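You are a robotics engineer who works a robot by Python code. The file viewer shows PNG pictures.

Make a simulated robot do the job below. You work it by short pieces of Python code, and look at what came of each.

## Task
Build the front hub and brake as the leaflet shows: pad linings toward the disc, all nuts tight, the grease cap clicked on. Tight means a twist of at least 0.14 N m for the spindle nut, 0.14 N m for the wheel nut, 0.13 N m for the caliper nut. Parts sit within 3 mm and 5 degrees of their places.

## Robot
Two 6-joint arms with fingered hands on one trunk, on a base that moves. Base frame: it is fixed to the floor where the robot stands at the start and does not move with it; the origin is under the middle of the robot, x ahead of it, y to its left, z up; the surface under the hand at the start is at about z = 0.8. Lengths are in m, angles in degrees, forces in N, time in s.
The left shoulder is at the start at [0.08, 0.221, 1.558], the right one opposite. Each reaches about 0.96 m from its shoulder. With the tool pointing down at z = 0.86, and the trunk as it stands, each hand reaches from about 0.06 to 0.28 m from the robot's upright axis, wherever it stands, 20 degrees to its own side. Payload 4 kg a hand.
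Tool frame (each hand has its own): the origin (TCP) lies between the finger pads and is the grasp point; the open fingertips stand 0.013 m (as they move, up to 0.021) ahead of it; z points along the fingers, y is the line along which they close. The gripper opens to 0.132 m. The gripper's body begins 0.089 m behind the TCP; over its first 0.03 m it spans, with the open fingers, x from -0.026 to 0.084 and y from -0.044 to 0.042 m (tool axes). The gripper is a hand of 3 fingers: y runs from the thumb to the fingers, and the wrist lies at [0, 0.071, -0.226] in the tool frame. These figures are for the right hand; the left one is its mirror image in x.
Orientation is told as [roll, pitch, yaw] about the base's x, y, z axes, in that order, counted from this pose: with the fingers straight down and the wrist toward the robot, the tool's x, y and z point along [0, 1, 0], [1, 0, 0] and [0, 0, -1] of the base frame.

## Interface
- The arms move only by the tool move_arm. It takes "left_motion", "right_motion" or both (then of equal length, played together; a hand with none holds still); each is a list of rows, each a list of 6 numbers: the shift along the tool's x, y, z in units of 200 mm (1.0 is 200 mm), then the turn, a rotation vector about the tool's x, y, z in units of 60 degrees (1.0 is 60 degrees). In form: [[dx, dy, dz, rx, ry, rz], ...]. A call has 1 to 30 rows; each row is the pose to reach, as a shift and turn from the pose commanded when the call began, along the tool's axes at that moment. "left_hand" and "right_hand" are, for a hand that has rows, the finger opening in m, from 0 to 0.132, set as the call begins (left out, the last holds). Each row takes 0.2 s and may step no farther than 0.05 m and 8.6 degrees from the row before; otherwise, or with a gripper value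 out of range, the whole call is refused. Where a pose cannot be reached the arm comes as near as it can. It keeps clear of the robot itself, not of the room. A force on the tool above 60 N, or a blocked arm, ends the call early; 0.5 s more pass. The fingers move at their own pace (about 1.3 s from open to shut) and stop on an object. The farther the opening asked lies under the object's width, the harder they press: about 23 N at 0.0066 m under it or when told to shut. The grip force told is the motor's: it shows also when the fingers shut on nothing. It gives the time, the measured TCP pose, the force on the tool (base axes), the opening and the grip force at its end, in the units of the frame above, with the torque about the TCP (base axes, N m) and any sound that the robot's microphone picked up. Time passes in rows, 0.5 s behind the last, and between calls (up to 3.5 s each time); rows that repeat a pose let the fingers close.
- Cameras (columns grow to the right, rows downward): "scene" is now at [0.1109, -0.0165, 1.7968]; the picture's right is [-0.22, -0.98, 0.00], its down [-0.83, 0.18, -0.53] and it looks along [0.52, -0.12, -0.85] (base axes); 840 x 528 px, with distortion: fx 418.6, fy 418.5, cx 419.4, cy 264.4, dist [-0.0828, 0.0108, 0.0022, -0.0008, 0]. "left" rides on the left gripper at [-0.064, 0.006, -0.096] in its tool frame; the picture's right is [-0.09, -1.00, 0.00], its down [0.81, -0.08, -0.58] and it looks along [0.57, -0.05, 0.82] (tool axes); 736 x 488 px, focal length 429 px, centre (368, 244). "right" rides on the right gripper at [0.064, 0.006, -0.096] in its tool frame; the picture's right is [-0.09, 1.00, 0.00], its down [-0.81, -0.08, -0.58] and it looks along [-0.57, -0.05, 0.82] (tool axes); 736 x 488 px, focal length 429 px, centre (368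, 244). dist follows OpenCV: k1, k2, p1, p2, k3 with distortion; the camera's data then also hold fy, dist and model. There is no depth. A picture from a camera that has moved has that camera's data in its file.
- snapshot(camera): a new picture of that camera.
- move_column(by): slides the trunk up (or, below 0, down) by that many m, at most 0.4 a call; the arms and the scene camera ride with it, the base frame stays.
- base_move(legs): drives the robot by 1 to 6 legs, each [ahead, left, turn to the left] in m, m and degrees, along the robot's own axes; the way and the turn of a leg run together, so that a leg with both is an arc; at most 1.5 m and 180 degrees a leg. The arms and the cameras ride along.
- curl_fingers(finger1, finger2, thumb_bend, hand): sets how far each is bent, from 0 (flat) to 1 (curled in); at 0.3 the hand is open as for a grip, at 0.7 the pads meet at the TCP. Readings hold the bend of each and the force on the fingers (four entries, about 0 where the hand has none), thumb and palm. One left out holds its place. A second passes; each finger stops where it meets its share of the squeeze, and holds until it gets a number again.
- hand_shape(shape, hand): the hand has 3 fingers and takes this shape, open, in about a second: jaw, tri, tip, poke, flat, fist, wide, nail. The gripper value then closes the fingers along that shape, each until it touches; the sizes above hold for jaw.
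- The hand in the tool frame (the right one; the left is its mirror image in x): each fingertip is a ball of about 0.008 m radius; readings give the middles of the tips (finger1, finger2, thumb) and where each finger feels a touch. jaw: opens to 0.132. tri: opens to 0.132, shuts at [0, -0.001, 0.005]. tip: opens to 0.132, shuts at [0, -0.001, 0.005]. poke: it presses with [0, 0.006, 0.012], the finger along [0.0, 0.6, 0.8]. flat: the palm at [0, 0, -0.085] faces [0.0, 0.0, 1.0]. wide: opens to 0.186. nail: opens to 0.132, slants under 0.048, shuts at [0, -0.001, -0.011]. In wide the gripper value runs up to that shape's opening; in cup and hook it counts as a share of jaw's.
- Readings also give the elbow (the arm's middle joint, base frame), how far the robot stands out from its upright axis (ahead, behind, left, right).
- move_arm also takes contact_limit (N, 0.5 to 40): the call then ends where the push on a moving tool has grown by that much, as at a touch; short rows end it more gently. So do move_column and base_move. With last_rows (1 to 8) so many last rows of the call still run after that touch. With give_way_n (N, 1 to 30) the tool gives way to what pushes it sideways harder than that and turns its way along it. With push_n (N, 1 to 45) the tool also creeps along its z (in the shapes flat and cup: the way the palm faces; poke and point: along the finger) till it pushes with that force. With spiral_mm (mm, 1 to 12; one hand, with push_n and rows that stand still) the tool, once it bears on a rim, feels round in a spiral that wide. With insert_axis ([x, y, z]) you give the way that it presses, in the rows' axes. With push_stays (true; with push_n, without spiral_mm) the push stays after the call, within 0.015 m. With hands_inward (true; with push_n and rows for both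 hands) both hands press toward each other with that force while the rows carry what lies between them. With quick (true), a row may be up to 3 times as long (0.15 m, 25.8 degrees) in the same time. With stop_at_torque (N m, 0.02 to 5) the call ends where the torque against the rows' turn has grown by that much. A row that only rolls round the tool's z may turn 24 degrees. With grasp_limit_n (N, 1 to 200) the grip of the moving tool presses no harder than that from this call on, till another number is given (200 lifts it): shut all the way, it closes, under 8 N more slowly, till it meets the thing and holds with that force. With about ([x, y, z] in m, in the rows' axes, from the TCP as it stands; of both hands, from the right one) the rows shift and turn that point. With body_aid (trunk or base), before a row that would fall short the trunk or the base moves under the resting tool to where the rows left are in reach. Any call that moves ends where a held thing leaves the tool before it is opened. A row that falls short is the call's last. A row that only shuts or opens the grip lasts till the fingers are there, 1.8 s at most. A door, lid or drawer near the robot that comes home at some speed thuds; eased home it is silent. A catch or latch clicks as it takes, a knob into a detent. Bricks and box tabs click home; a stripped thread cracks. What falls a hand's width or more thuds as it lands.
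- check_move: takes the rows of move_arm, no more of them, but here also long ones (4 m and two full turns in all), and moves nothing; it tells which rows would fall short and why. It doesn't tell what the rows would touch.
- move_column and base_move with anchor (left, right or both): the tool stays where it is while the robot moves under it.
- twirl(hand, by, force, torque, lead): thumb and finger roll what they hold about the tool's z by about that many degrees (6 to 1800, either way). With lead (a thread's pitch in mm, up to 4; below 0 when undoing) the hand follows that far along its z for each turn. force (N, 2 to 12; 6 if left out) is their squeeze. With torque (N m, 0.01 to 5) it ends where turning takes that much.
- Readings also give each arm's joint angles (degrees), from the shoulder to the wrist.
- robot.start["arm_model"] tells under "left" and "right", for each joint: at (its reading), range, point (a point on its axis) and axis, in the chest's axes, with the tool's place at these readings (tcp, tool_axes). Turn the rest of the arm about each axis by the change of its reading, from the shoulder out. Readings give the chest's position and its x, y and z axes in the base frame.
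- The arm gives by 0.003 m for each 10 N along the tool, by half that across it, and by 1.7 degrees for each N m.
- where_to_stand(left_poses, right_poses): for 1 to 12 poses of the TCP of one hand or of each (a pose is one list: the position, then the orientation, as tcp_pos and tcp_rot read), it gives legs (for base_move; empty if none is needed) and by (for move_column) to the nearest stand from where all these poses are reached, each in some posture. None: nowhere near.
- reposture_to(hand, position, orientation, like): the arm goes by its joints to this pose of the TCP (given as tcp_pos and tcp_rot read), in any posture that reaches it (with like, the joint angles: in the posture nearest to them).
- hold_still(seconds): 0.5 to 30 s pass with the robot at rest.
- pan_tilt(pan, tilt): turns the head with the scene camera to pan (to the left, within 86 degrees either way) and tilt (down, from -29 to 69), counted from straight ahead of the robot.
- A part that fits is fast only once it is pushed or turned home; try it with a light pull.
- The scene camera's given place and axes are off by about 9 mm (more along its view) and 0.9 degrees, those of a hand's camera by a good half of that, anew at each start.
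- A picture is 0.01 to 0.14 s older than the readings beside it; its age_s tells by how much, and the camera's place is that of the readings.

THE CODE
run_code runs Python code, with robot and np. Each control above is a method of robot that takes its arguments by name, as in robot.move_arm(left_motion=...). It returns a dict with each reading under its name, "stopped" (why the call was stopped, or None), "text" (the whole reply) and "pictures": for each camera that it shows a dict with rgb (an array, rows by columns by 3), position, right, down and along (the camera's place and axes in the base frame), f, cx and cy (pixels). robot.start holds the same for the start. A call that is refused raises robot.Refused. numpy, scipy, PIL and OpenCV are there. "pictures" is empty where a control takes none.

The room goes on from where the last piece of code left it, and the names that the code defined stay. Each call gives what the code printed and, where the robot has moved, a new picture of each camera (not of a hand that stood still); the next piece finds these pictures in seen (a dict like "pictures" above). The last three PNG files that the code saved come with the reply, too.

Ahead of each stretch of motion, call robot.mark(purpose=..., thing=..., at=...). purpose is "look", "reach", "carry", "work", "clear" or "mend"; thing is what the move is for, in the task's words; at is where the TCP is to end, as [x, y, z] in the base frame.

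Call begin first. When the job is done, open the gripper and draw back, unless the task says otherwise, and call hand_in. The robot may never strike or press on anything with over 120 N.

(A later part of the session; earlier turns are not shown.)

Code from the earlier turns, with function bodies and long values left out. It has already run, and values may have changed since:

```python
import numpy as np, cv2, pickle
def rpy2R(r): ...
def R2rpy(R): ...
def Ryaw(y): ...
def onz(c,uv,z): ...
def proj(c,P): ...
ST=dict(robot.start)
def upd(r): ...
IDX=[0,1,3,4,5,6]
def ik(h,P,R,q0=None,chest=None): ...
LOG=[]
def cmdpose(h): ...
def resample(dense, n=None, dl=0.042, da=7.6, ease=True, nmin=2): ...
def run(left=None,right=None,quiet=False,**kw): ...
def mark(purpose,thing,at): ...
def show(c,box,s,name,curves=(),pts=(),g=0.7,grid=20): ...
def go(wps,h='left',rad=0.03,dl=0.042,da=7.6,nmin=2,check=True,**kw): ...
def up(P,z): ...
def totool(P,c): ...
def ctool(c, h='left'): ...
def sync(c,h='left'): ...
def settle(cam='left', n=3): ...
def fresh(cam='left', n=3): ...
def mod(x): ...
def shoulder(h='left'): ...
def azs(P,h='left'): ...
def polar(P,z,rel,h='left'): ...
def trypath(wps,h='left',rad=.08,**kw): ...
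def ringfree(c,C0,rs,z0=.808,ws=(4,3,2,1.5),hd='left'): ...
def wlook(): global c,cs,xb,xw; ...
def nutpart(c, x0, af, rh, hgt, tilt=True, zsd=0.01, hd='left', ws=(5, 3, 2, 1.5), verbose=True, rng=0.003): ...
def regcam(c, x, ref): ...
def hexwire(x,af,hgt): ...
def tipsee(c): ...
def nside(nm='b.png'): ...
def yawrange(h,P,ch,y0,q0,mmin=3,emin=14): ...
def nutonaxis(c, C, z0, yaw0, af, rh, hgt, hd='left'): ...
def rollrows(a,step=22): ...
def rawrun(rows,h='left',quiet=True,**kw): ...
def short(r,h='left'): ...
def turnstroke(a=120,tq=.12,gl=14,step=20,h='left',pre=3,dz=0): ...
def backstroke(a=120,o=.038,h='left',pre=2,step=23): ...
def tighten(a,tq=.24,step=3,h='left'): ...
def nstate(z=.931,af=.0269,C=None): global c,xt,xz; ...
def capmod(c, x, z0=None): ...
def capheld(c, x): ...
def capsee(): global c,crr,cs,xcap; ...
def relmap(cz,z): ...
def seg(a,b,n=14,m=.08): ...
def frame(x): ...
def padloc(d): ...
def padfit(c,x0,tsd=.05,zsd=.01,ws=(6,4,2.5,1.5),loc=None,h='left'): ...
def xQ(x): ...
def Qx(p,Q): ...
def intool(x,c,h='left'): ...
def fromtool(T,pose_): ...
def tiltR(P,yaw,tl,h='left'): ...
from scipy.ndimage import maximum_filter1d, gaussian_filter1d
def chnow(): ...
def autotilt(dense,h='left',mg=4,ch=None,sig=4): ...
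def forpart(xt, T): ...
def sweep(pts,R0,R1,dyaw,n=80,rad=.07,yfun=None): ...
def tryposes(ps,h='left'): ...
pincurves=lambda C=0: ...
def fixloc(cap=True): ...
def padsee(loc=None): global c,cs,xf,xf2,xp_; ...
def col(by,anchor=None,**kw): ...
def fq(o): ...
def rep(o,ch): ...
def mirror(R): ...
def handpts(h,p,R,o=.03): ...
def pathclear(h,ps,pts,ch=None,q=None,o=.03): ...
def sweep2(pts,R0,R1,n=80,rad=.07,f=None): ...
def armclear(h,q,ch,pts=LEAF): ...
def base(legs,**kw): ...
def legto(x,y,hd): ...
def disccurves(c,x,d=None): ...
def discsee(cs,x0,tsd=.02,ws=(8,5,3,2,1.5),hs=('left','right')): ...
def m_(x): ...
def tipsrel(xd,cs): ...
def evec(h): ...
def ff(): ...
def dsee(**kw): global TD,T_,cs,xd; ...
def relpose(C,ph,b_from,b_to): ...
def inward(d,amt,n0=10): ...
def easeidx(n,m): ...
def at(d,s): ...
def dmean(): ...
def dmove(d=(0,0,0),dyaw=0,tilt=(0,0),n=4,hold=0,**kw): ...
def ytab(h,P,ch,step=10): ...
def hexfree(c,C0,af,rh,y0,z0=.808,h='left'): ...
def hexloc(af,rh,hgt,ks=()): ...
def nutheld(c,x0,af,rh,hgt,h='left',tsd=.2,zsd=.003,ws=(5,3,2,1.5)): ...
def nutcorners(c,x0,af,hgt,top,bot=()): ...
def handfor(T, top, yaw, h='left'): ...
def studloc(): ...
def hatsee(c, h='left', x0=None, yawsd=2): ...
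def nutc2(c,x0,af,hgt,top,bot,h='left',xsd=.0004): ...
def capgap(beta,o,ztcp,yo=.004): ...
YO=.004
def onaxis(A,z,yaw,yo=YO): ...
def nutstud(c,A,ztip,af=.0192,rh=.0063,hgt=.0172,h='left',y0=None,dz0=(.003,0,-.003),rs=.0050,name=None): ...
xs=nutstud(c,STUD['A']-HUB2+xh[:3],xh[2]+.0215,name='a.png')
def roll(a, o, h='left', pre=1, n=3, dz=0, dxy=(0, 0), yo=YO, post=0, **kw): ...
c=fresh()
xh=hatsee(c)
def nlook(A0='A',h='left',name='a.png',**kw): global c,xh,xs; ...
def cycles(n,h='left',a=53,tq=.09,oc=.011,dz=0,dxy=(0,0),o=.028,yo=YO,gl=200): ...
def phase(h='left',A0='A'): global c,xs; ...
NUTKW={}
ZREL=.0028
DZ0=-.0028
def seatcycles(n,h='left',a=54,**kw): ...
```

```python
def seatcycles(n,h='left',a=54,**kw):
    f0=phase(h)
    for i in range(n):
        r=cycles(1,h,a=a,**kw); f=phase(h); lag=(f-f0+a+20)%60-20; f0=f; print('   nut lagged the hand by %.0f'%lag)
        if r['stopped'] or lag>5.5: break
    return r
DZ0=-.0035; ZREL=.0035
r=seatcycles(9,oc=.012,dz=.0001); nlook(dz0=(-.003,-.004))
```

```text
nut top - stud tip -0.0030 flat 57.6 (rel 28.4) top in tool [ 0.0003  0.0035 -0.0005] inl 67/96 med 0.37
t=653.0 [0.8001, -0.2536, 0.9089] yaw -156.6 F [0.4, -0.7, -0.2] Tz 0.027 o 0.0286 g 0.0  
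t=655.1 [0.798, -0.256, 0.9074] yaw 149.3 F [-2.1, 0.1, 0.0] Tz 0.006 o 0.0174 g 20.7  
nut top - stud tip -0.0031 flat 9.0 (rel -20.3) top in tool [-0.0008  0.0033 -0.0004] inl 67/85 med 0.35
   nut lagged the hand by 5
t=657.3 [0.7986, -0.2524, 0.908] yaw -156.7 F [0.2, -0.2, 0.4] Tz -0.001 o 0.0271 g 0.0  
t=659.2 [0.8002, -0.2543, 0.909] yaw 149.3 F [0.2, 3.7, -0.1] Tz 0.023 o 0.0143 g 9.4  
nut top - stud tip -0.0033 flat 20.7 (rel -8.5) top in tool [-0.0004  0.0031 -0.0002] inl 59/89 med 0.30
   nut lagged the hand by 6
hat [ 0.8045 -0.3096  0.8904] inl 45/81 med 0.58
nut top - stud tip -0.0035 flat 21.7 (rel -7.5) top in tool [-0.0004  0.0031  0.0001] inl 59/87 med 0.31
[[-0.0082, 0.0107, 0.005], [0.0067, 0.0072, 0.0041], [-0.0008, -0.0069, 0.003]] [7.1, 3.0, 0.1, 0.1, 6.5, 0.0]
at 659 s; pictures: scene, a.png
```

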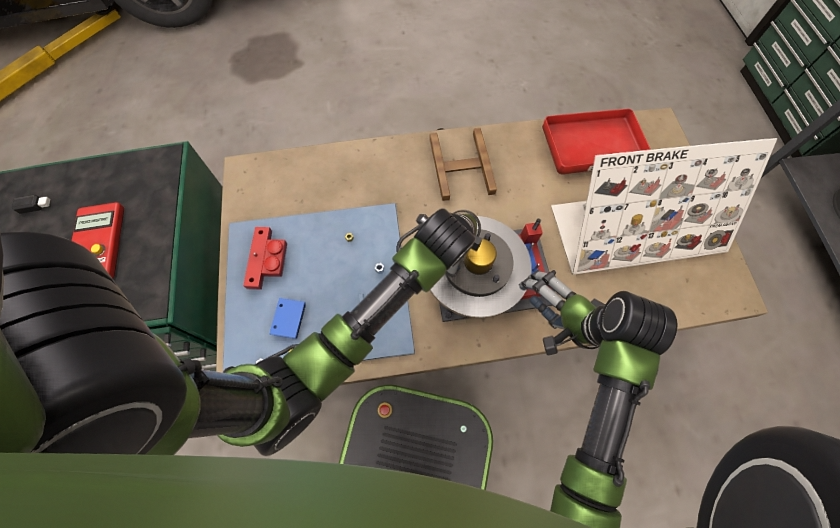

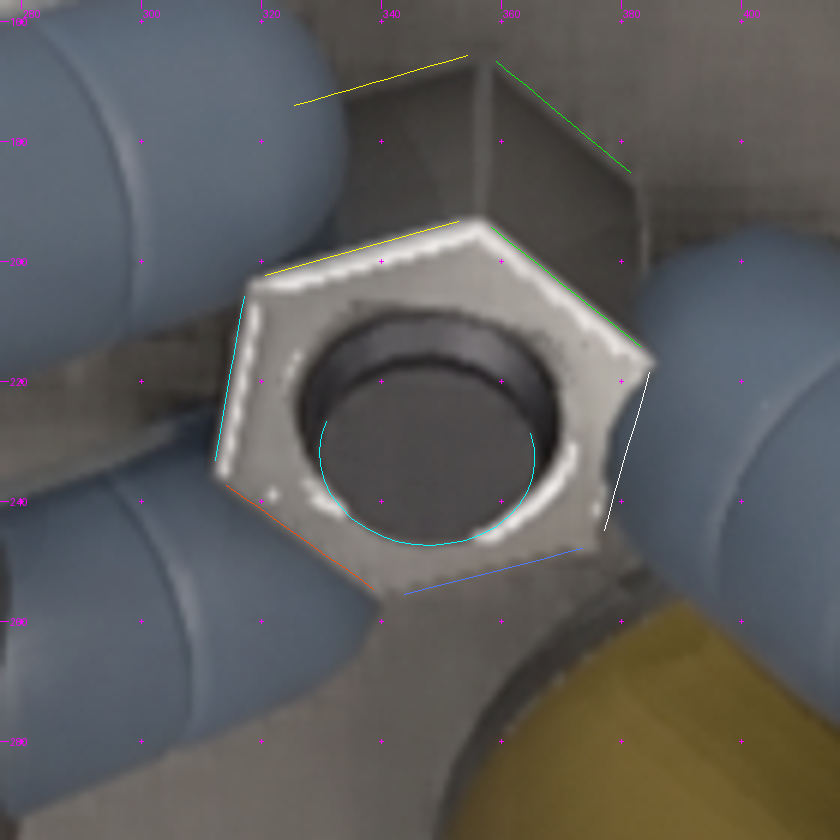

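```python
def seatcycles(n,h='left',a=54,**kw):
    f0=phase(h)
    for i in range(n):
        r=cycles(1,h,a=a,**kw); f=phase(h); lag=(f-f0+a+20)%60-20; f0=f; print('   nut lagged the hand by %.0f'%lag)
        if r['stopped'] or lag>9 or lag<-4.5 or r[h+'_ft_torque'][2]>.085: break
    return r
DZ0=-.004; ZREL=.004
r=seatcycles(8,oc=.011,dz=.0001); nlook(dz0=(-.004,-.005))
```

```text
nut top - stud tip -0.0033 flat 20.8 (rel -8.4) top in tool [-0.0008  0.0031 -0.0007] inl 56/92 med 0.39
t=661.4 [0.8003, -0.2515, 0.9086] yaw -156.4 F [-0.2, 0.2, 0.4] Tz -0.029 o 0.0278 g 0.1  
t=663.5 [0.7993, -0.2547, 0.9077] yaw 149.3 F [0.0, 3.0, 0.2] Tz 0.000 o 0.0149 g 13.9  
nut top - stud tip -0.0036 flat 29.4 (rel 0.1) top in tool [-0.0004  0.0033 -0.0004] inl 48/80 med 0.38
   nut lagged the hand by 3
t=665.7 [0.7994, -0.2521, 0.908] yaw -156.4 F [-0.6, 0.5, 0.2] Tz -0.017 o 0.0284 g 0.0  
t=667.8 [0.7988, -0.2551, 0.9083] yaw 149.5 F [-0.2, 2.7, 0.1] Tz 0.029 o 0.0132 g 9.0  
nut top - stud tip -0.0039 flat 35.5 (rel 6.0) top in tool [-0.0008  0.0036 -0.0001] inl 55/92 med 0.54
   nut lagged the hand by 0
t=670.0 [0.8002, -0.2531, 0.9083] yaw -156.6 F [-0.7, -0.1, -0.2] Tz -0.009 o 0.0282 g 0.0  
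t=672.3 [0.7999, -0.2561, 0.9082] yaw 149.4 F [-0.5, 1.0, 0.8] Tz 0.002 o 0.0133 g 10.7  
nut top - stud tip -0.0043 flat 39.1 (rel 9.7) top in tool [-0.0005  0.0042  0.0003] inl 58/91 med 0.40
   nut lagged the hand by -2
t=674.4 [0.8005, -0.2536, 0.908] yaw -156.8 F [0.4, 0.4, -0.2] Tz -0.009 o 0.0274 g 0.1  
t=676.3 [0.8008, -0.2559, 0.9078] yaw 149.5 F [-0.4, 2.2, -0.6] Tz 0.067 o 0.0138 g 10.8  
nut top - stud tip -0.0047 flat 46.3 (rel 16.8) top in tool [-0.0014  0.0042  0.0007] inl 53/89 med 0.48
   nut lagged the hand by 1
t=678.5 [0.8014, -0.2516, 0.9067] yaw -156.3 F [-0.1, -0.1, -0.4] Tz -0.010 o 0.0267 g 0.0  
t=680.7 [0.7993, -0.2555, 0.9079] yaw 150.1 F [-0.9, -1.4, 0.9] Tz 0.073 o 0.0115 g 5.6 stopped in row 4 (left hand): the torque grew by the amount asked; the 
nut top - stud tip -0.0041 flat 44.9 (rel 14.9) top in tool [-0.0014  0.004   0.0001] inl 54/82 med 0.39
   nut lagged the hand by -7
hat [ 0.8045 -0.3096  0.8903] inl 49/81 med 0.50
nut top - stud tip -0.0047 flat 40.2 (rel 10.1) top in tool [-0.0007  0.0041  0.0016] inl 66/89 med 0.34
[[-0.0072, 0.0118, 0.006], [0.0053, 0.0105, 0.0046], [0.0012, -0.0073, 0.0045]] [4.4, 4.8, 0.0, 0.0, 4.5, 0.1]
at 681 s; pictures: scene, left, a.png
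```

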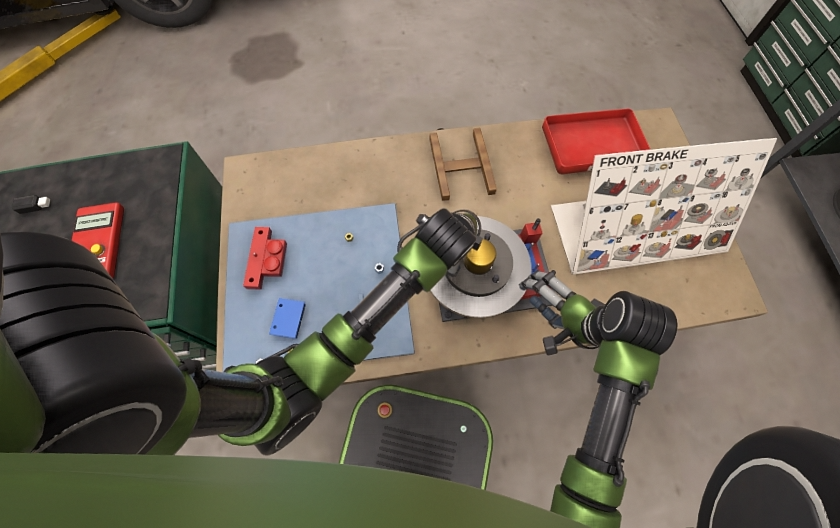

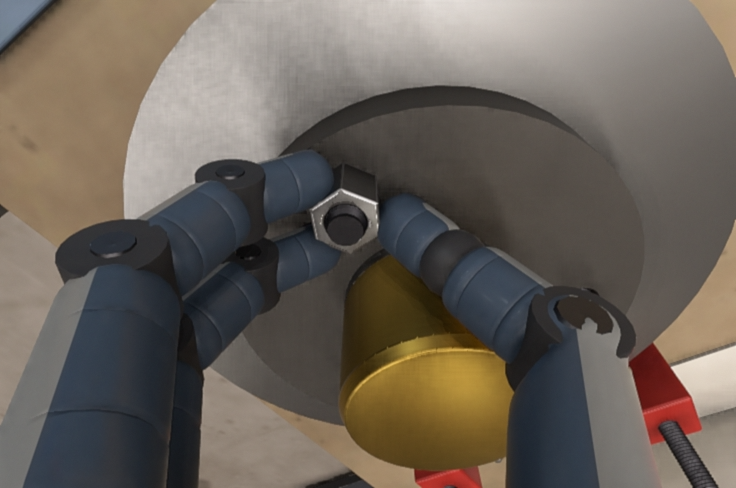

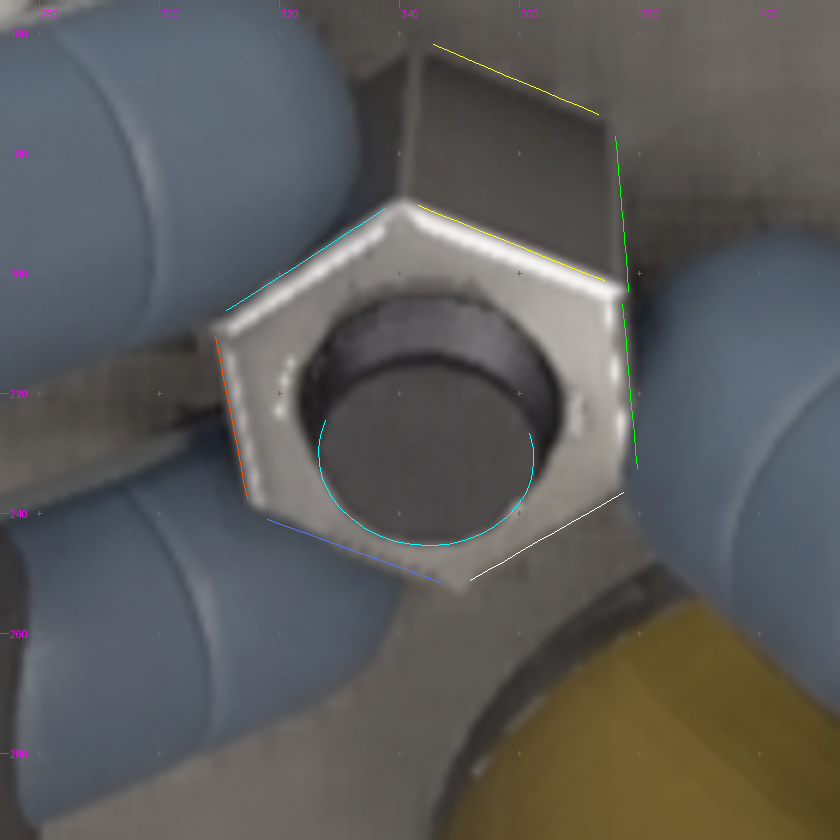

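```python
sync(c); y_=R2rpy(cmdpose('left')[1])[2]%360
r=roll(-(204-y_),.028,dz=.002,dxy=(-.0005,0),yo=.004)
nlook(dz0=(-.004,-.005)); print(totool(xh[:3],c))
def twist(h='left',yo=YO):
    r=LOG[-1]; F=np.array(r.get(h+'_mean force',r[h+'_force'])); Rm=rpy2R(r[h+'_tcp_rot']); return r[h+'_ft_torque'][2]+np.cross(-Rm@np.array([0,yo,0]),F)[2]
r=roll(0,.005,pre=2,n=1); print(ST.get('left_touch'),ST['left_finger forces'],ST['left_fingertips'],twist())
```

```text
t=682.1 [0.7991, -0.2523, 0.9066] yaw -156.1 F [0.0, 0.1, -0.1] Tz 0.010 o 0.0294 g 12.8  
hat [ 0.804  -0.3101  0.8908] inl 50/80 med 0.46
nut top - stud tip -0.0041 flat 41.0 (rel 17.2) top in tool [ 0.0008  0.0027 -0.0012] inl 82/101 med 0.29
[[-0.0072, 0.0118, 0.006], [0.0053, 0.0105, 0.0046], [0.0012, -0.0073, 0.0045]] [0.0, 0.0, 0.0, 0.0, 0.1, 0.1]
[0.0552 0.019  0.0165]
t=683.2 [0.7992, -0.2521, 0.9063] yaw -156.2 F [0.6, 1.4, 0.6] Tz 0.044 o 0.0189 g 23.3  
[[-0.0077, 0.0096, 0.0022], [0.0082, 0.0089, 0.004], [0.0015, -0.0083, 0.0025]] [7.8, 10.4, 0.1, 0.0, 18.0, 0.0] [[-0.0124, 0.0132, 0.0025], [0.0118, 0.0141, 0.0039], [0.0001, -0.0144, 0.002]] 0.04082368997933901
at 683 s; pictures: scene, left, a.png
```

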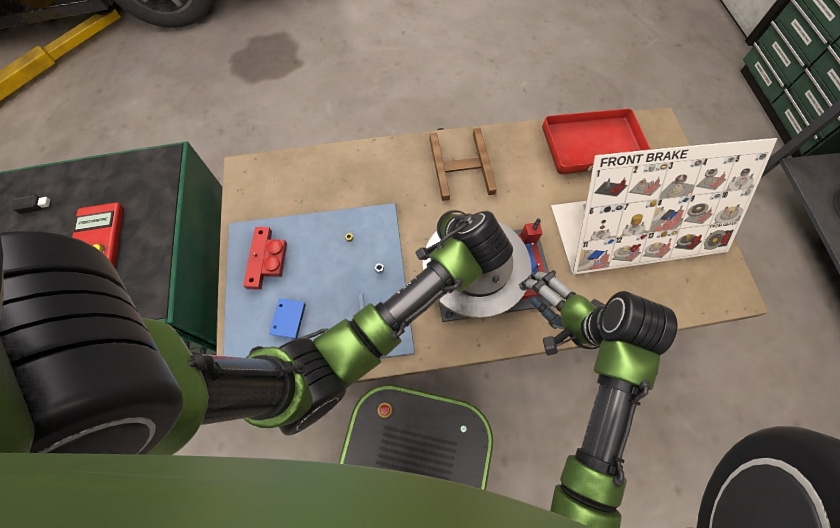

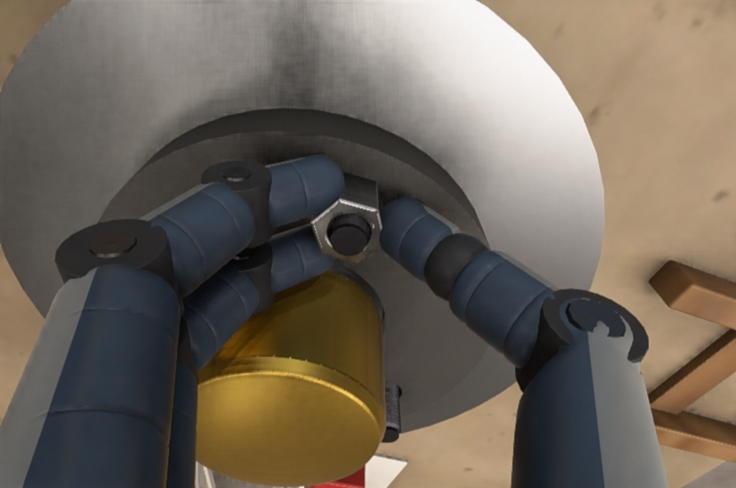

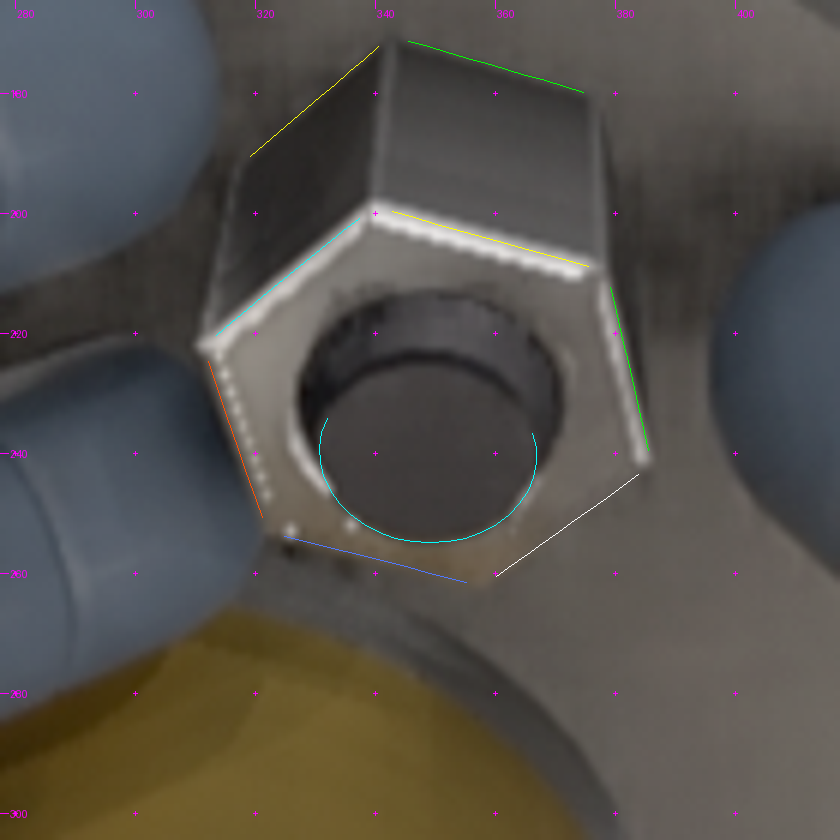

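```python
DZ0=-.0043; ZREL=.0055
def tighten2(n,step=6,h='left',goal=.2,yo=.003):
    for i in range(n):
        r=roll(step,None,h,pre=0,n=2,post=1,yo=yo); t=twist(h,yo); f=phase(h); print('   twist %.3f'%t,ST.get(h+'_touch'))
        if t>goal or r['stopped']: break
tighten2(4)
```

```text
t=684.1 [0.8003, -0.2521, 0.9064] yaw -161.8 F [-0.8, 1.6, -0.2] Tz 0.085 o 0.0189 g 22.8  
nut top - stud tip -0.0044 flat 39.1 (rel 20.9) top in tool [ 0.0006  0.0032 -0.001 ] inl 73/90 med 0.33
   twist 0.085 [[-0.0078, 0.0086, 0.0039], [0.008, 0.0106, 0.0038], [0.0008, -0.0078, 0.0022]]
t=685.0 [0.8005, -0.2523, 0.9063] yaw -168.0 F [0.6, 0.8, 0.3] Tz 0.152 o 0.0189 g 22.9  
nut top - stud tip -0.0046 flat 37.5 (rel 25.4) top in tool [ 0.0008  0.0034 -0.0009] inl 72/92 med 0.29
   twist 0.152 [[-0.0098, 0.0093, 0.0044], [0.0096, 0.009, 0.0037], [-0.0001, -0.0082, 0.0016]]
t=686.0 [0.8008, -0.2545, 0.9066] yaw -173.9 F [-0.1, -0.7, 0.6] Tz 0.008 o 0.0179 g 16.4  
nut top - stud tip -0.0049 flat 38.0 (rel -28.2) top in tool [-0.0006  0.0033 -0.0006] inl 55/88 med 0.46
   twist 0.008 [[-0.0093, 0.0101, 0.0047], [0.0078, 0.0079, 0.0038], [-0.0022, -0.0079, 0.0024]]
t=687.2 [0.8006, -0.2548, 0.905] yaw -180.1 F [-1.1, -2.2, 0.2] Tz 0.043 o 0.0179 g 22.7  
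nut top - stud tip -0.0048 flat 37.2 (rel -22.9) top in tool [-0.001   0.0029 -0.0007] inl 61/78 med 0.25
   twist 0.043 [[-0.0103, 0.0106, 0.004], [0.0086, 0.0071, 0.0029], [-0.0018, -0.0082, 0.0015]]
at 687 s; pictures: scene, left
```

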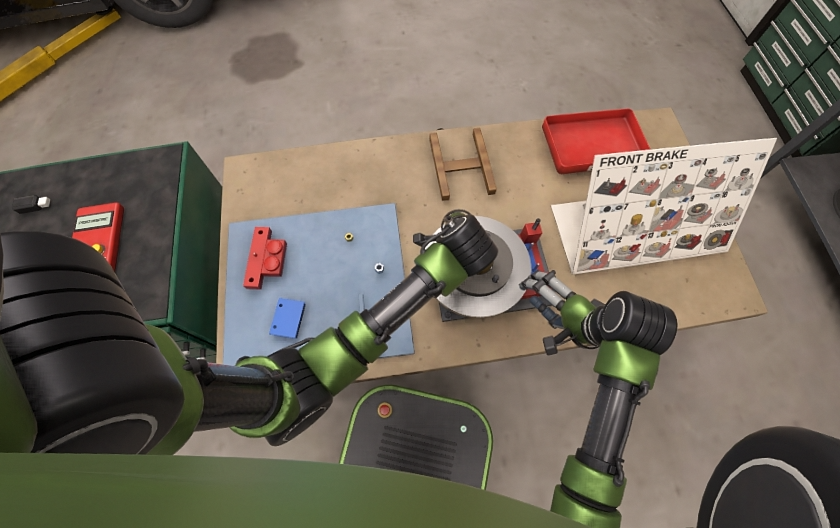

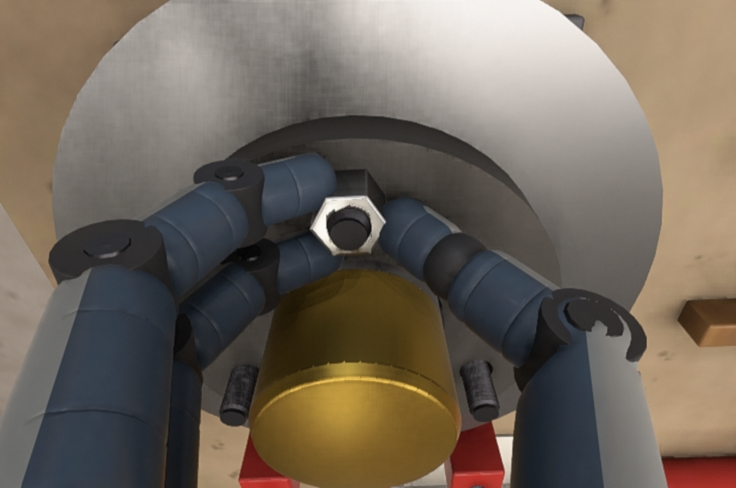

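```python
def hexcontact(xc,side,af,rel,rb):
    # ball on the line x=xc coming from y=side*inf; nut at the origin, a flat's normal at rel deg from +y (hand turns the other way)
    a=np.radians(90+rel+30+60*np.arange(7)); V=np.c_[np.cos(a),np.sin(a)]*af/np.sqrt(3)
    def near(P):
        best=None
        for k in range(6):
            d=V[k+1]-V[k]; t=np.clip((P-V[k])@d/(d@d),0,1); Q=V[k]+t*d; e=np.linalg.norm(P-Q)
            if best is None or e<best[0]: best=(e,Q)
        return best
    for y in np.arange(.03,-.002,-.0001):
        P=np.array([xc,side*y]); e,Q=near(P)
        if e<rb: return y,Q,(Q-P)/e
    return None
def griptorque(af,rel,x0,mu=.22,rb=.0068):
    T=0; F=np.zeros(2); ys=[]; parts=[]
    for xc,side,Fy in((x0-.012,1,11.5),(x0+.012,1,11.5),(x0,-1,23)):
        o=hexcontact(xc,side,af,rel,rb)
        if o is None: return None
        y,Q,n=o; t=np.array([-n[1],n[0]]); t*=-np.sign(Q[0]*t[1]-Q[1]*t[0]); f=n+mu*t
        if -side*f[1]<.15: return None
        f*=Fy/(-side*f[1]); tq=-(Q[0]*f[1]-Q[1]*f[0]); T+=tq; F+=f; ys.append(y); parts.append(tq)
    return T,F[0],ys,parts
for af in(.019,.016):
    print('AF',af,'  rel: '+' '.join('%10d'%r_ for r_ in range(-25,35,5)))
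    for x0 in(-.003,-.002,-.001,0,.001,.002,.003):
        print('  x0 %+.3f     '%x0+' '.join(('%5.2f/%4.0f'%(o[0],o[1]) if o else '     -    ') for o in(griptorque(af,r_,x0) for r_ in range(-25,35,5))))
```

```text
AF 0.019   rel:        -25        -20        -15        -10         -5          0          5         10         15         20         25         30
  x0 -0.003     -0.02/  23 -0.00/  19  0.04/  19  0.08/  20  0.11/  22  0.15/  27  0.23/  38      -          -          -      0.19/  40  0.01/  29
  x0 -0.002     -0.06/  16 -0.01/  16  0.04/  18  0.08/  18  0.12/  20  0.18/  25  0.29/  35      -      0.54/  46  0.22/  18  0.10/  14  0.01/  14
  x0 -0.001     -0.01/  12 -0.00/  16  0.03/  16  0.08/  16  0.12/  17  0.19/  21  0.40/  34  0.40/  22  0.30/   4  0.19/   2  0.11/   4  0.03/   6
  x0 +0.000      0.06/   8  0.01/  12  0.02/  13  0.06/  13  0.11/  13  0.25/  19  0.29/  14  0.22/   1  0.22/  -5  0.21/  -7  0.14/  -4  0.10/   2
  x0 +0.001      0.11/   2  0.05/   6  0.00/  10  0.03/   8  0.14/  10  0.22/  10  0.17/  -0  0.16/  -6  0.18/  -9  0.21/ -13  0.21/  -9  0.17/  -2
  x0 +0.002      0.15/  -5  0.08/  -1  0.01/  -0  0.05/   3  0.16/   6  0.12/  -2  0.12/  -6  0.13/  -9  0.15/ -12  0.21/ -13  0.28/ -14  0.22/  -9
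  x0 +0.003      0.18/ -15  0.06/ -17  0.09/ -10  0.15/   1  0.09/  -3  0.08/  -7  0.09/  -9  0.11/ -12  0.14/ -13  0.20/ -14  0.25/ -17  0.27/ -18
AF 0.016   rel:        -25        -20        -15        -10         -5          0          5         10         15         20         25         30
  x0 -0.003          -      0.20/  77  0.09/  46  0.05/  34  0.03/  27  0.02/  25  0.01/  36      -          -          -          -          -    
  x0 -0.002      0.02/  32  0.01/  24 -0.01/  18 -0.00/  16  0.02/  18  0.04/  21  0.10/  34      -          -          -          -      0.14/  40
  x0 -0.001      0.01/  14 -0.06/  13 -0.03/  13 -0.01/  13  0.01/  13  0.08/  19  0.23/  34      -          -      0.30/  26  0.17/  17  0.08/  15
  x0 +0.000      0.01/   4 -0.03/   8 -0.05/   9 -0.03/   7  0.04/  10  0.17/  19  0.36/  34  0.40/  27  0.29/   7  0.24/   2  0.16/   3  0.08/   3
  x0 +0.001      0.05/  -3 -0.01/  -1 -0.09/  -2 -0.00/   3  0.11/  10  0.25/  19  0.28/  14  0.22/   2  0.22/  -4  0.24/  -8  0.17/  -8  0.10/  -6
  x0 +0.002      0.05/ -16 -0.00/ -19  0.04/  -8  0.07/   3  0.18/  10  0.21/   7  0.17/  -0  0.17/  -5  0.17/  -9  0.18/ -15  0.20/ -20  0.13/ -16
  x0 +0.003      0.31/ -38  0.23/ -23  0.20/ -11  0.20/  -1  0.18/   3  0.14/  -3  0.13/  -8  0.11/ -13  0.11/ -19  0.12/ -25  0.13/ -33      -
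at 687 s; pictures: none, as the robot has not moved
```

```python
r=roll(12,None,pre=0,n=2,yo=.003); f=phase(); tighten2(3,step=6,goal=.21)
```

```text
t=688.1 [0.7996, -0.2566, 0.9066] yaw 168.3 F [-2.2, -2.6, 0.0] Tz 0.101 o 0.0174 g 22.8  
nut top - stud tip -0.0049 flat 37.1 (rel -11.2) top in tool [-0.0012  0.0032 -0.0006] inl 63/82 med 0.26
t=689.1 [0.7995, -0.2565, 0.9066] yaw 162.3 F [-2.8, -3.4, 0.0] Tz 0.138 o 0.0170 g 23.0  
nut top - stud tip -0.0048 flat 37.3 (rel -5.1) top in tool [-0.0011  0.0032 -0.0007] inl 58/77 med 0.18
   twist 0.138 [[-0.0082, 0.0122, 0.0043], [0.0068, 0.0066, 0.0041], [-0.0012, -0.0058, 0.0019]]
t=690.0 [0.7995, -0.2569, 0.9066] yaw 156.4 F [-1.2, -2.3, 0.1] Tz 0.112 o 0.0166 g 22.7  
nut top - stud tip -0.0048 flat 36.8 (rel 0.5) top in tool [-0.0011  0.0036 -0.0006] inl 56/76 med 0.27
   twist 0.112 [[-0.008, 0.0136, 0.0042], [0.0083, 0.0059, 0.0053], [0.0002, -0.006, 0.0015]]
t=690.8 [0.8006, -0.2563, 0.9068] yaw 150.3 F [-1.1, -2.5, 0.2] Tz 0.172 o 0.0160 g 23.4  
nut top - stud tip -0.0049 flat 36.8 (rel 6.4) top in tool [-0.0013  0.0039 -0.0006] inl 61/84 med 0.39
   twist 0.172 [[-0.0069, 0.0131, 0.0043], [0.0068, 0.0059, 0.0066], [0.0011, -0.0059, 0.0019]]
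at 691 s; pictures: scene, left
```

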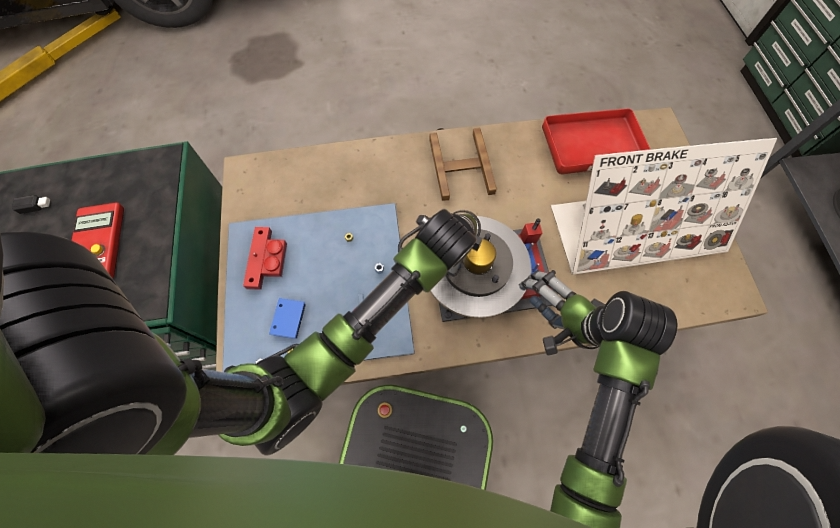

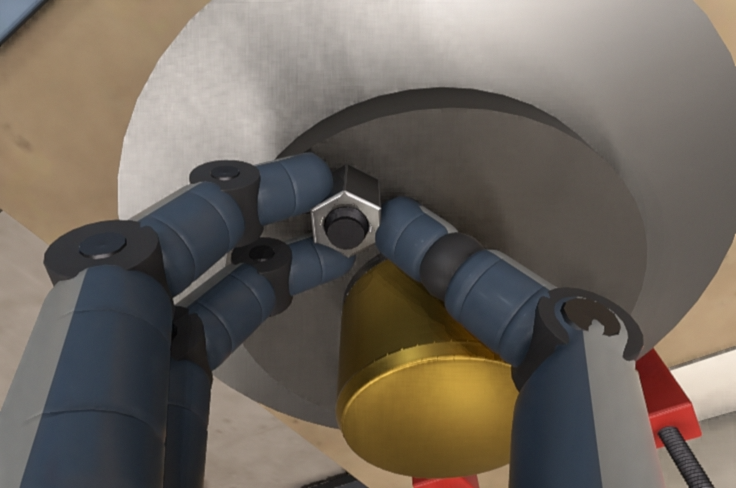

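```python
def avgtwist(n=4,h='left',yo=.0035):
    v=[]
    for i in range(n):
        r=robot.hold_still(seconds=.5); upd(r); LOG.append(r); v.append(twist(h,yo))
    print(np.round(v,3),'mean %.3f'%np.mean(v),r.get(h+'_mean force'),r.get(h+'_touch'),r.get('heard','')); return np.mean(v)
avgtwist(4); print([k for k in LOG[-1] if 'torq' in k]); print(np.mean([l['left_ft_torque'][2] for l in LOG if l['time']>560 and l['left_grip_force']<.3]),np.std([l['left_ft_torque'][2] for l in LOG if l['time']>560 and l['left_grip_force']<.3]))
r=robot.snapshot(camera='left'); print(r.keys())
```

```text
[0.192 0.212 0.15  0.171] mean 0.181 [-0.53, -2.62, -0.17] [[-0.0074, 0.0128, 0.0039], [0.0066, 0.006, 0.0065], [0.0009, -0.006, 0.0021]] 
['left_ft_torque', 'right_ft_torque']
-0.005357142857142858 0.02665683279562442
dict_keys(['stopped', 'text', 'taken', 'pictures'])
at 693 s; pictures: scene
```

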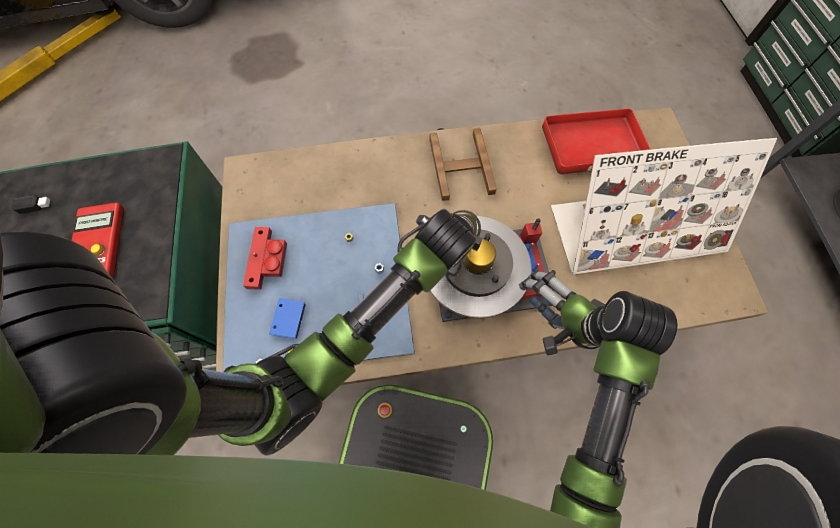

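```python
r=roll(3,None,pre=0,n=2,post=1,yo=.0035,dxy=(-.0012,0)); f=phase(); avgtwist(3)
```

```text
t=693.6 [0.8005, -0.256, 0.9071] yaw 147.4 F [-2.3, -5.7, -0.8] Tz 0.179 o 0.0156 g 23.3  
nut top - stud tip -0.0045 flat 38.2 (rel 10.8) top in tool [-0.0015  0.0035 -0.001 ] inl 50/75 med 0.39
[0.209 0.159 0.159] mean 0.175 [-1.91, -6.06, -0.03] [[-0.0079, 0.0117, 0.0044], [0.0073, 0.0053, 0.0059], [0.0006, -0.0071, 0.0015]]
at 695 s; pictures: scene, left
```

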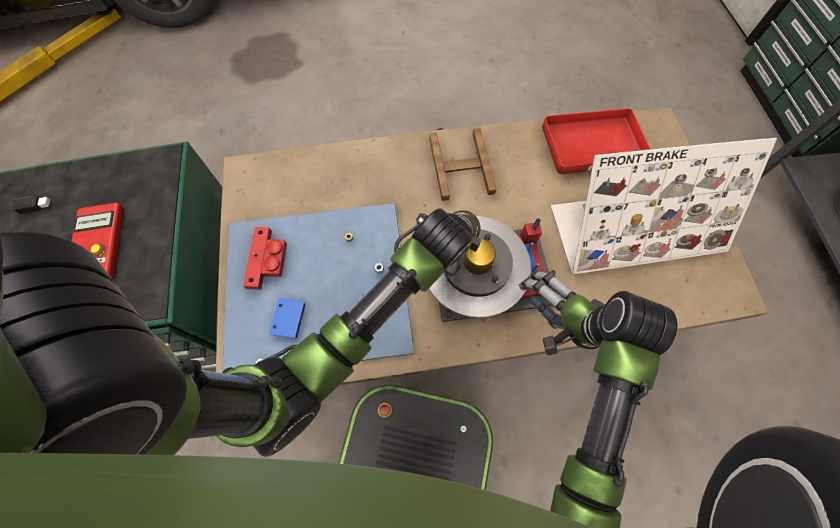

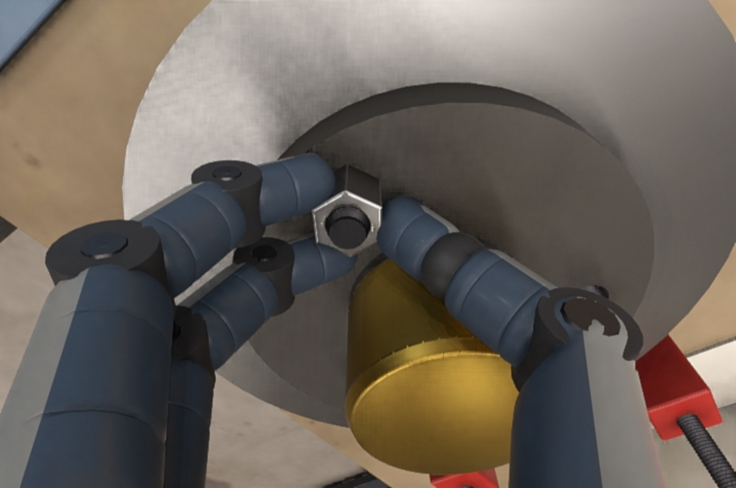

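```python
def wpath(wps,h='left',rad=.06,n=120):
    # waypoints (position, unwrapped yaw); yaw is spread by the waypoints, time by whichever of shift and turn is slower
    P=np.array([w[0] for w in wps],float); Y=np.array([w[1] for w in wps],float)
    cost=np.r_[0,np.cumsum(np.maximum(np.linalg.norm(np.diff(P,axis=0),axis=1)/.04,np.abs(np.diff(Y))/7.5))]; t=np.linspace(0,cost[-1],n)
    X=np.c_[[np.interp(t,cost,v) for v in(*P.T,Y)]].T; sg=rad/.04/2/(cost[-1]/n); k=int(4*sg)+1
    Xp=np.r_[2*X[0]-X[k:0:-1],X,2*X[-1]-X[-2:-k-2:-1]]; X=gaussian_filter1d(Xp,sg,axis=0)[k:-k]
    return [(x[:3],Ryaw(x[3])) for x in X]
N1=np.array([.599,.162,.826]); S19=fresh('scene',6); u=np.ravel(proj(S19,N1)); print(u)
sync(c); p,R=cmdpose('left'); y0=R2rpy(R)[2]-360
dn=wpath([(p,y0),(up(p,.955),y0+22),((.85,-.16,.95),-140),((.89,-.10,.89),-60),((.87,.0,.885),20),((.76,.14,.895),75),((.63,.19,.89),110),(up(N1,.865),118)],rad=.04)
dn=autotilt(dn,sig=3); ps=resample(dn,da=8.2,dl=.046); print(len(ps)); tryposes(ps)
q=np.array(ST['left_joint angles']); ch=chnow()
for p_,R_ in ps[::3]+ps[-1:]:
    q,e,m=ik('left',p_,R_,q,ch); print(np.round(p_,3),np.round(R2rpy(R_)),np.round(q[IDX]),round(e,1))
```

```text
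[258.9676 362.98  ]
tilt max 26, short by 4.1
43
43 {'err': np.float64(0.0), 'margin': np.float64(2.6), 'jump': np.float64(9.3), 'elbow': 92, 'q': array([  79.,  -26.,    0.,  113.,   33., -110.,   57.])} every row is in reach left fingertips at the last pose, as now bent (base frame): [[0.607, 0.185, 0.861], [0.589, 0.166, 0.862], [0.609, 0.154, 0.863]]
[ 0.8   -0.256  0.916] [  0.   0. 152.] [ -31.   -3.  102.  -12.  -61. -161.] 0.0
[ 0.807 -0.243  0.954] [  0.   0. 176.] [ -33.   -1.  106.  -27.  -75. -137.] 0.0
[ 0.831 -0.197  0.952] [   0.    0. -160.] [ -29.    1.  104.  -35.  -85. -120.] 0.0
[ 0.852 -0.157  0.946] [   0.    0. -135.] [ -23.    3.  100.  -40.  -95. -105.] 0.0
[ 0.864 -0.139  0.929] [   3.   -0. -111.] [ -20.    6.   94.  -41. -103.  -85.] 0.0
[ 0.875 -0.122  0.912] [ 12.  -5. -90.] [ -17.    4.   93.  -37. -106.  -62.] 0.0
[ 0.887 -0.104  0.895] [ 15. -14. -68.] [ -13.    3.   92.  -28. -106.  -40.] 0.0
[ 0.885 -0.077  0.889] [ 12. -22. -44.] [  -7.    1.   94.  -16. -108.  -21.] 0.0
[ 0.879 -0.047  0.887] [  3. -26. -18.] [   1.   -2.   97.   -4. -109.   -5.] 0.0
[ 0.873 -0.016  0.886] [ -7. -25.   9.] [   9.   -3.   98.    9. -109.   11.] 0.0
[0.846 0.03  0.887] [-13. -19.  34.] [  19.   -7.  102.   20. -108.   26.] 0.0
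[0.797 0.092 0.892] [-15. -14.  58.] [  34.  -13.  108.   27. -108.   36.] 0.0
[0.739 0.148 0.894] [-14.  -9.  82.] [  50.  -18.  112.   31. -107.   45.] 0.0
[0.653 0.181 0.891] [ -9.  -4. 104.] [  70.  -24.  116.   33. -109.   50.] 0.0
[0.599 0.162 0.865] [  0.   0. 118.] [  79.  -26.  113.   33. -110.   57.] 0.0
[0.599 0.162 0.865] [  0.   0. 118.] [  79.  -26.  113.   33. -110.   57.] 0.0
at 695 s; pictures: scene
```

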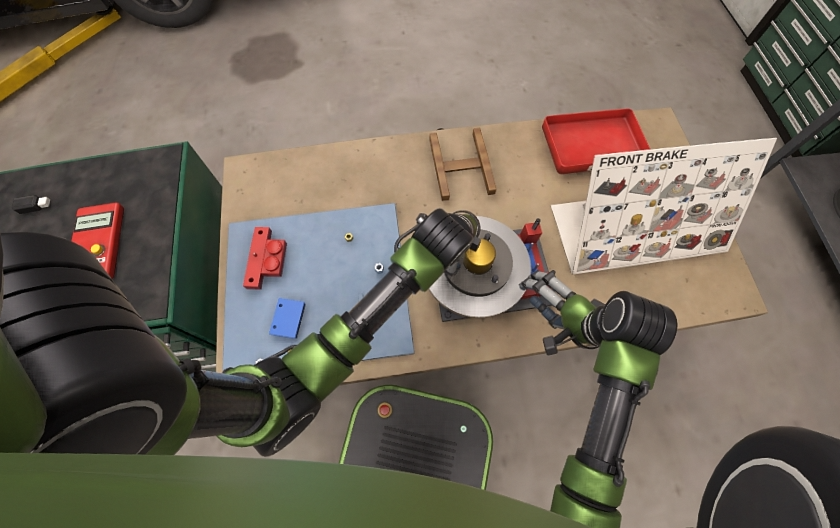

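```python
def runN(ps,h='left',**kw):
    k=int(np.ceil(len(ps)/30)); m=int(np.ceil(len(ps)/k))
    for i in range(k):
        r=run(**{h:ps[i*m:(i+1)*m]},quiet=i<k-1,**(kw if i==0 else {}))
        if r['stopped']: print(r['stopped']); break
    return r
mark('clear','wheel nut',up(p,.955))
r=run(left=[(p,Ryaw(y0+3))],left_hand=0.028,quiet=True)
mark('reach','wheel nut',up(N1,.824))
r=runN(ps)
settle(); c=fresh(); u=np.ravel(proj(c,N1)); show(c,(int(u[0])-70,int(u[1])-70,int(u[0])+70,int(u[1])+70),7,'a.png')
```

```text
!! off from commanded left [0.0051 0.0036 0.0017] 0.412310513308021
t=707.2 stopped=None
 left pos [0.6041, 0.1656, 0.8667] rot [0.0, -0.1, 117.6] F [0.1, 0.0, -0.2] T [-0.03, 0.02, 0.01] open 0.0288 grip 0.1
 left joints allow a turn about the tool's z of: [10.0, -90.0]
at 707 s; pictures: scene, left, a.png
```

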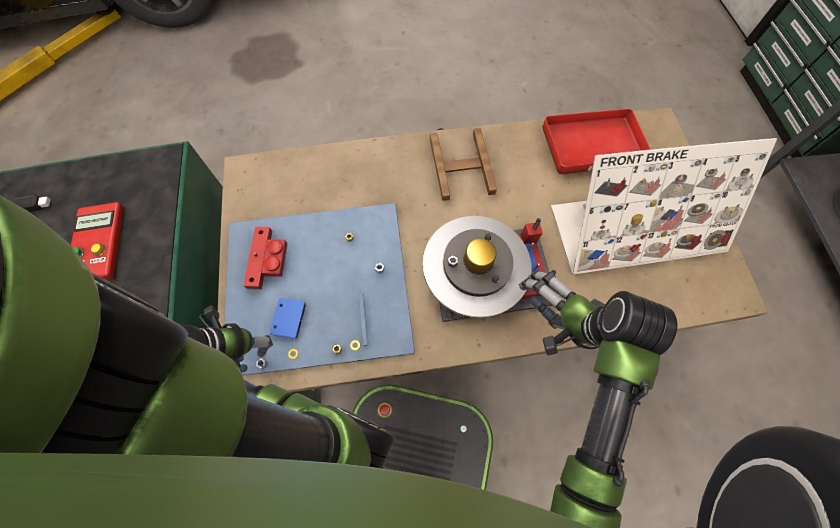

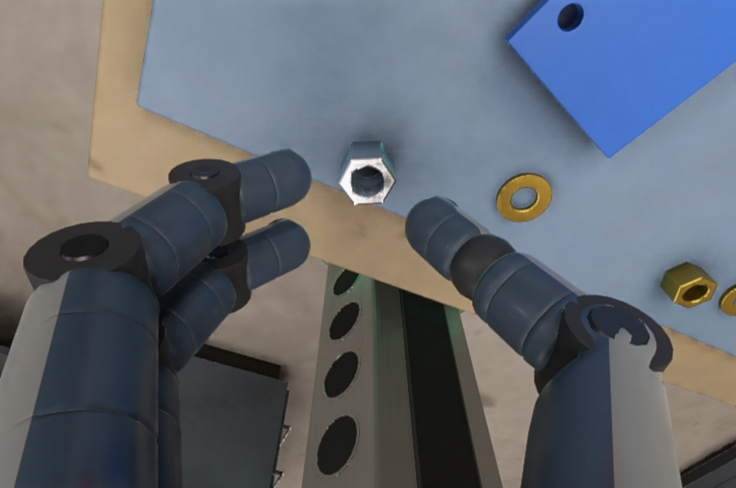

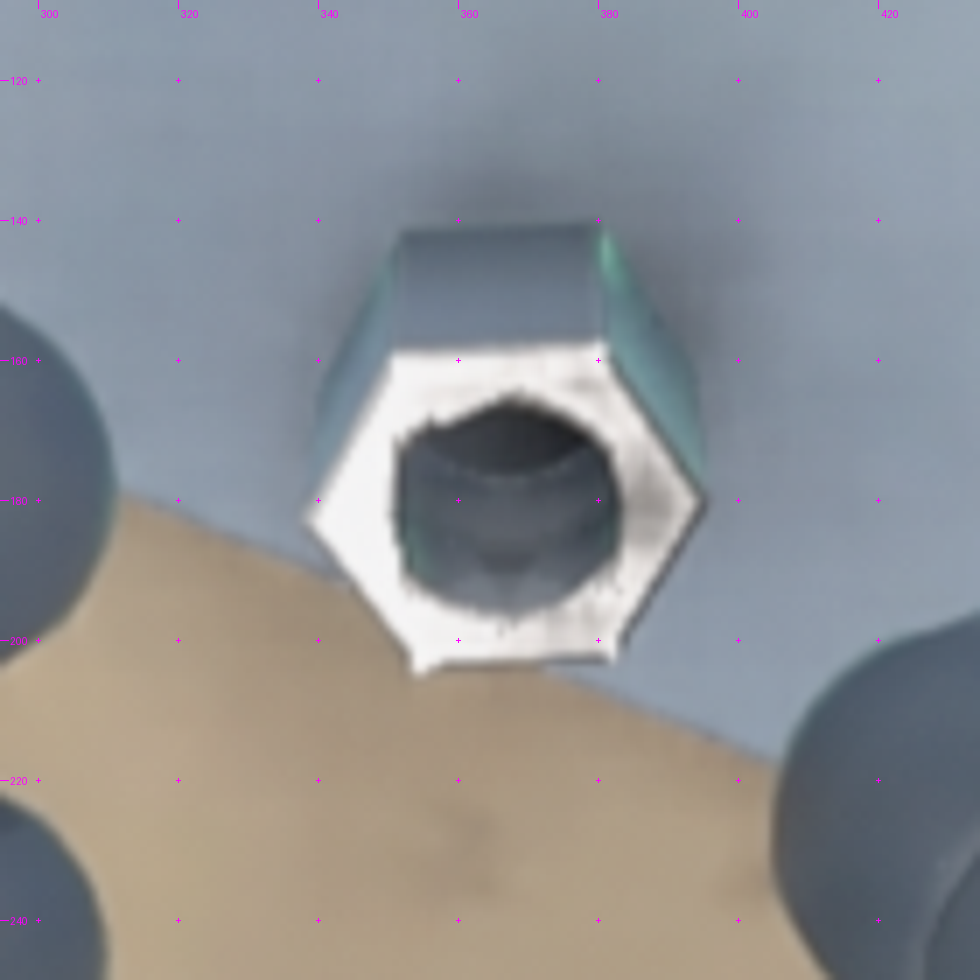

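```python
a_=np.ravel(onz(c,(338.3,182.5),.8255)); b_=np.ravel(onz(c,(395,180),.8255)); yc=np.degrees(np.arctan2(*(a_-b_)[1::-1])); print(yc,np.linalg.norm(a_-b_),ST['left_joint angles'])
xw_=hexfree(c,(a_+b_)/2,.0187,.0063,yc+30)
sync(c); R=Ryaw(xw_[3]-30); tg=up(xw_[:3],.8235)-R@np.array([0,.002,0])
wps=[(up(tg,.842),R),(tg,R)]
if trypath(wps,rad=.01,dl=.015):
    r=go(wps,rad=.01,dl=.015,left_hand=0.031)
    settle(); c=fresh(); xw2=hexfree(c,xw_[:3],.019,.0063,xw_[3],z0=.808); print(ctool(c)[0])
```

```text
125.42680138393993 0.021355074872028687 [79.2, -25.6, 0.0, 113.0, 32.7, -111.1, 57.4]
[  0.5984   0.1612   0.8253 155.3155   0.0182   0.0065] inl 100/120 med 0.20 [ 0.007  -0.0028  0.0428]
5 {'err': 0.0, 'margin': 6.3, 'jump': 3.3, 'elbow': 106, 'q': [80.0, -26.0, 0.0, 106.0, 34.0, -101.0, 59.0]} every row is in reach left fingertips at the last pose, as now bent (base frame): [[0.597, 0.183, 0.816], [0.577, 0.17, 0.816], [0.613, 0.14, 0.817]]
t=708.6 stopped=None
 left pos [0.5994, 0.1585, 0.8228] rot [0.0, -0.2, 125.0] F [0.8, -0.2, 1.4] T [-0.01, 0.01, 0.0] open 0.0309 grip 0.1
 left_touch: [-, -, [-0.0012, -0.0267, 0.0153]]
 left joints allow a turn about the tool's z of: [30.0, -90.0]
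[  0.5982   0.1595   0.8251 155.5325   0.0182   0.0067] inl 81/119 med 0.39 [ 0.      0.0013 -0.0015]
[0.599  0.1585 0.8236]
at 709 s; pictures: scene, left
```

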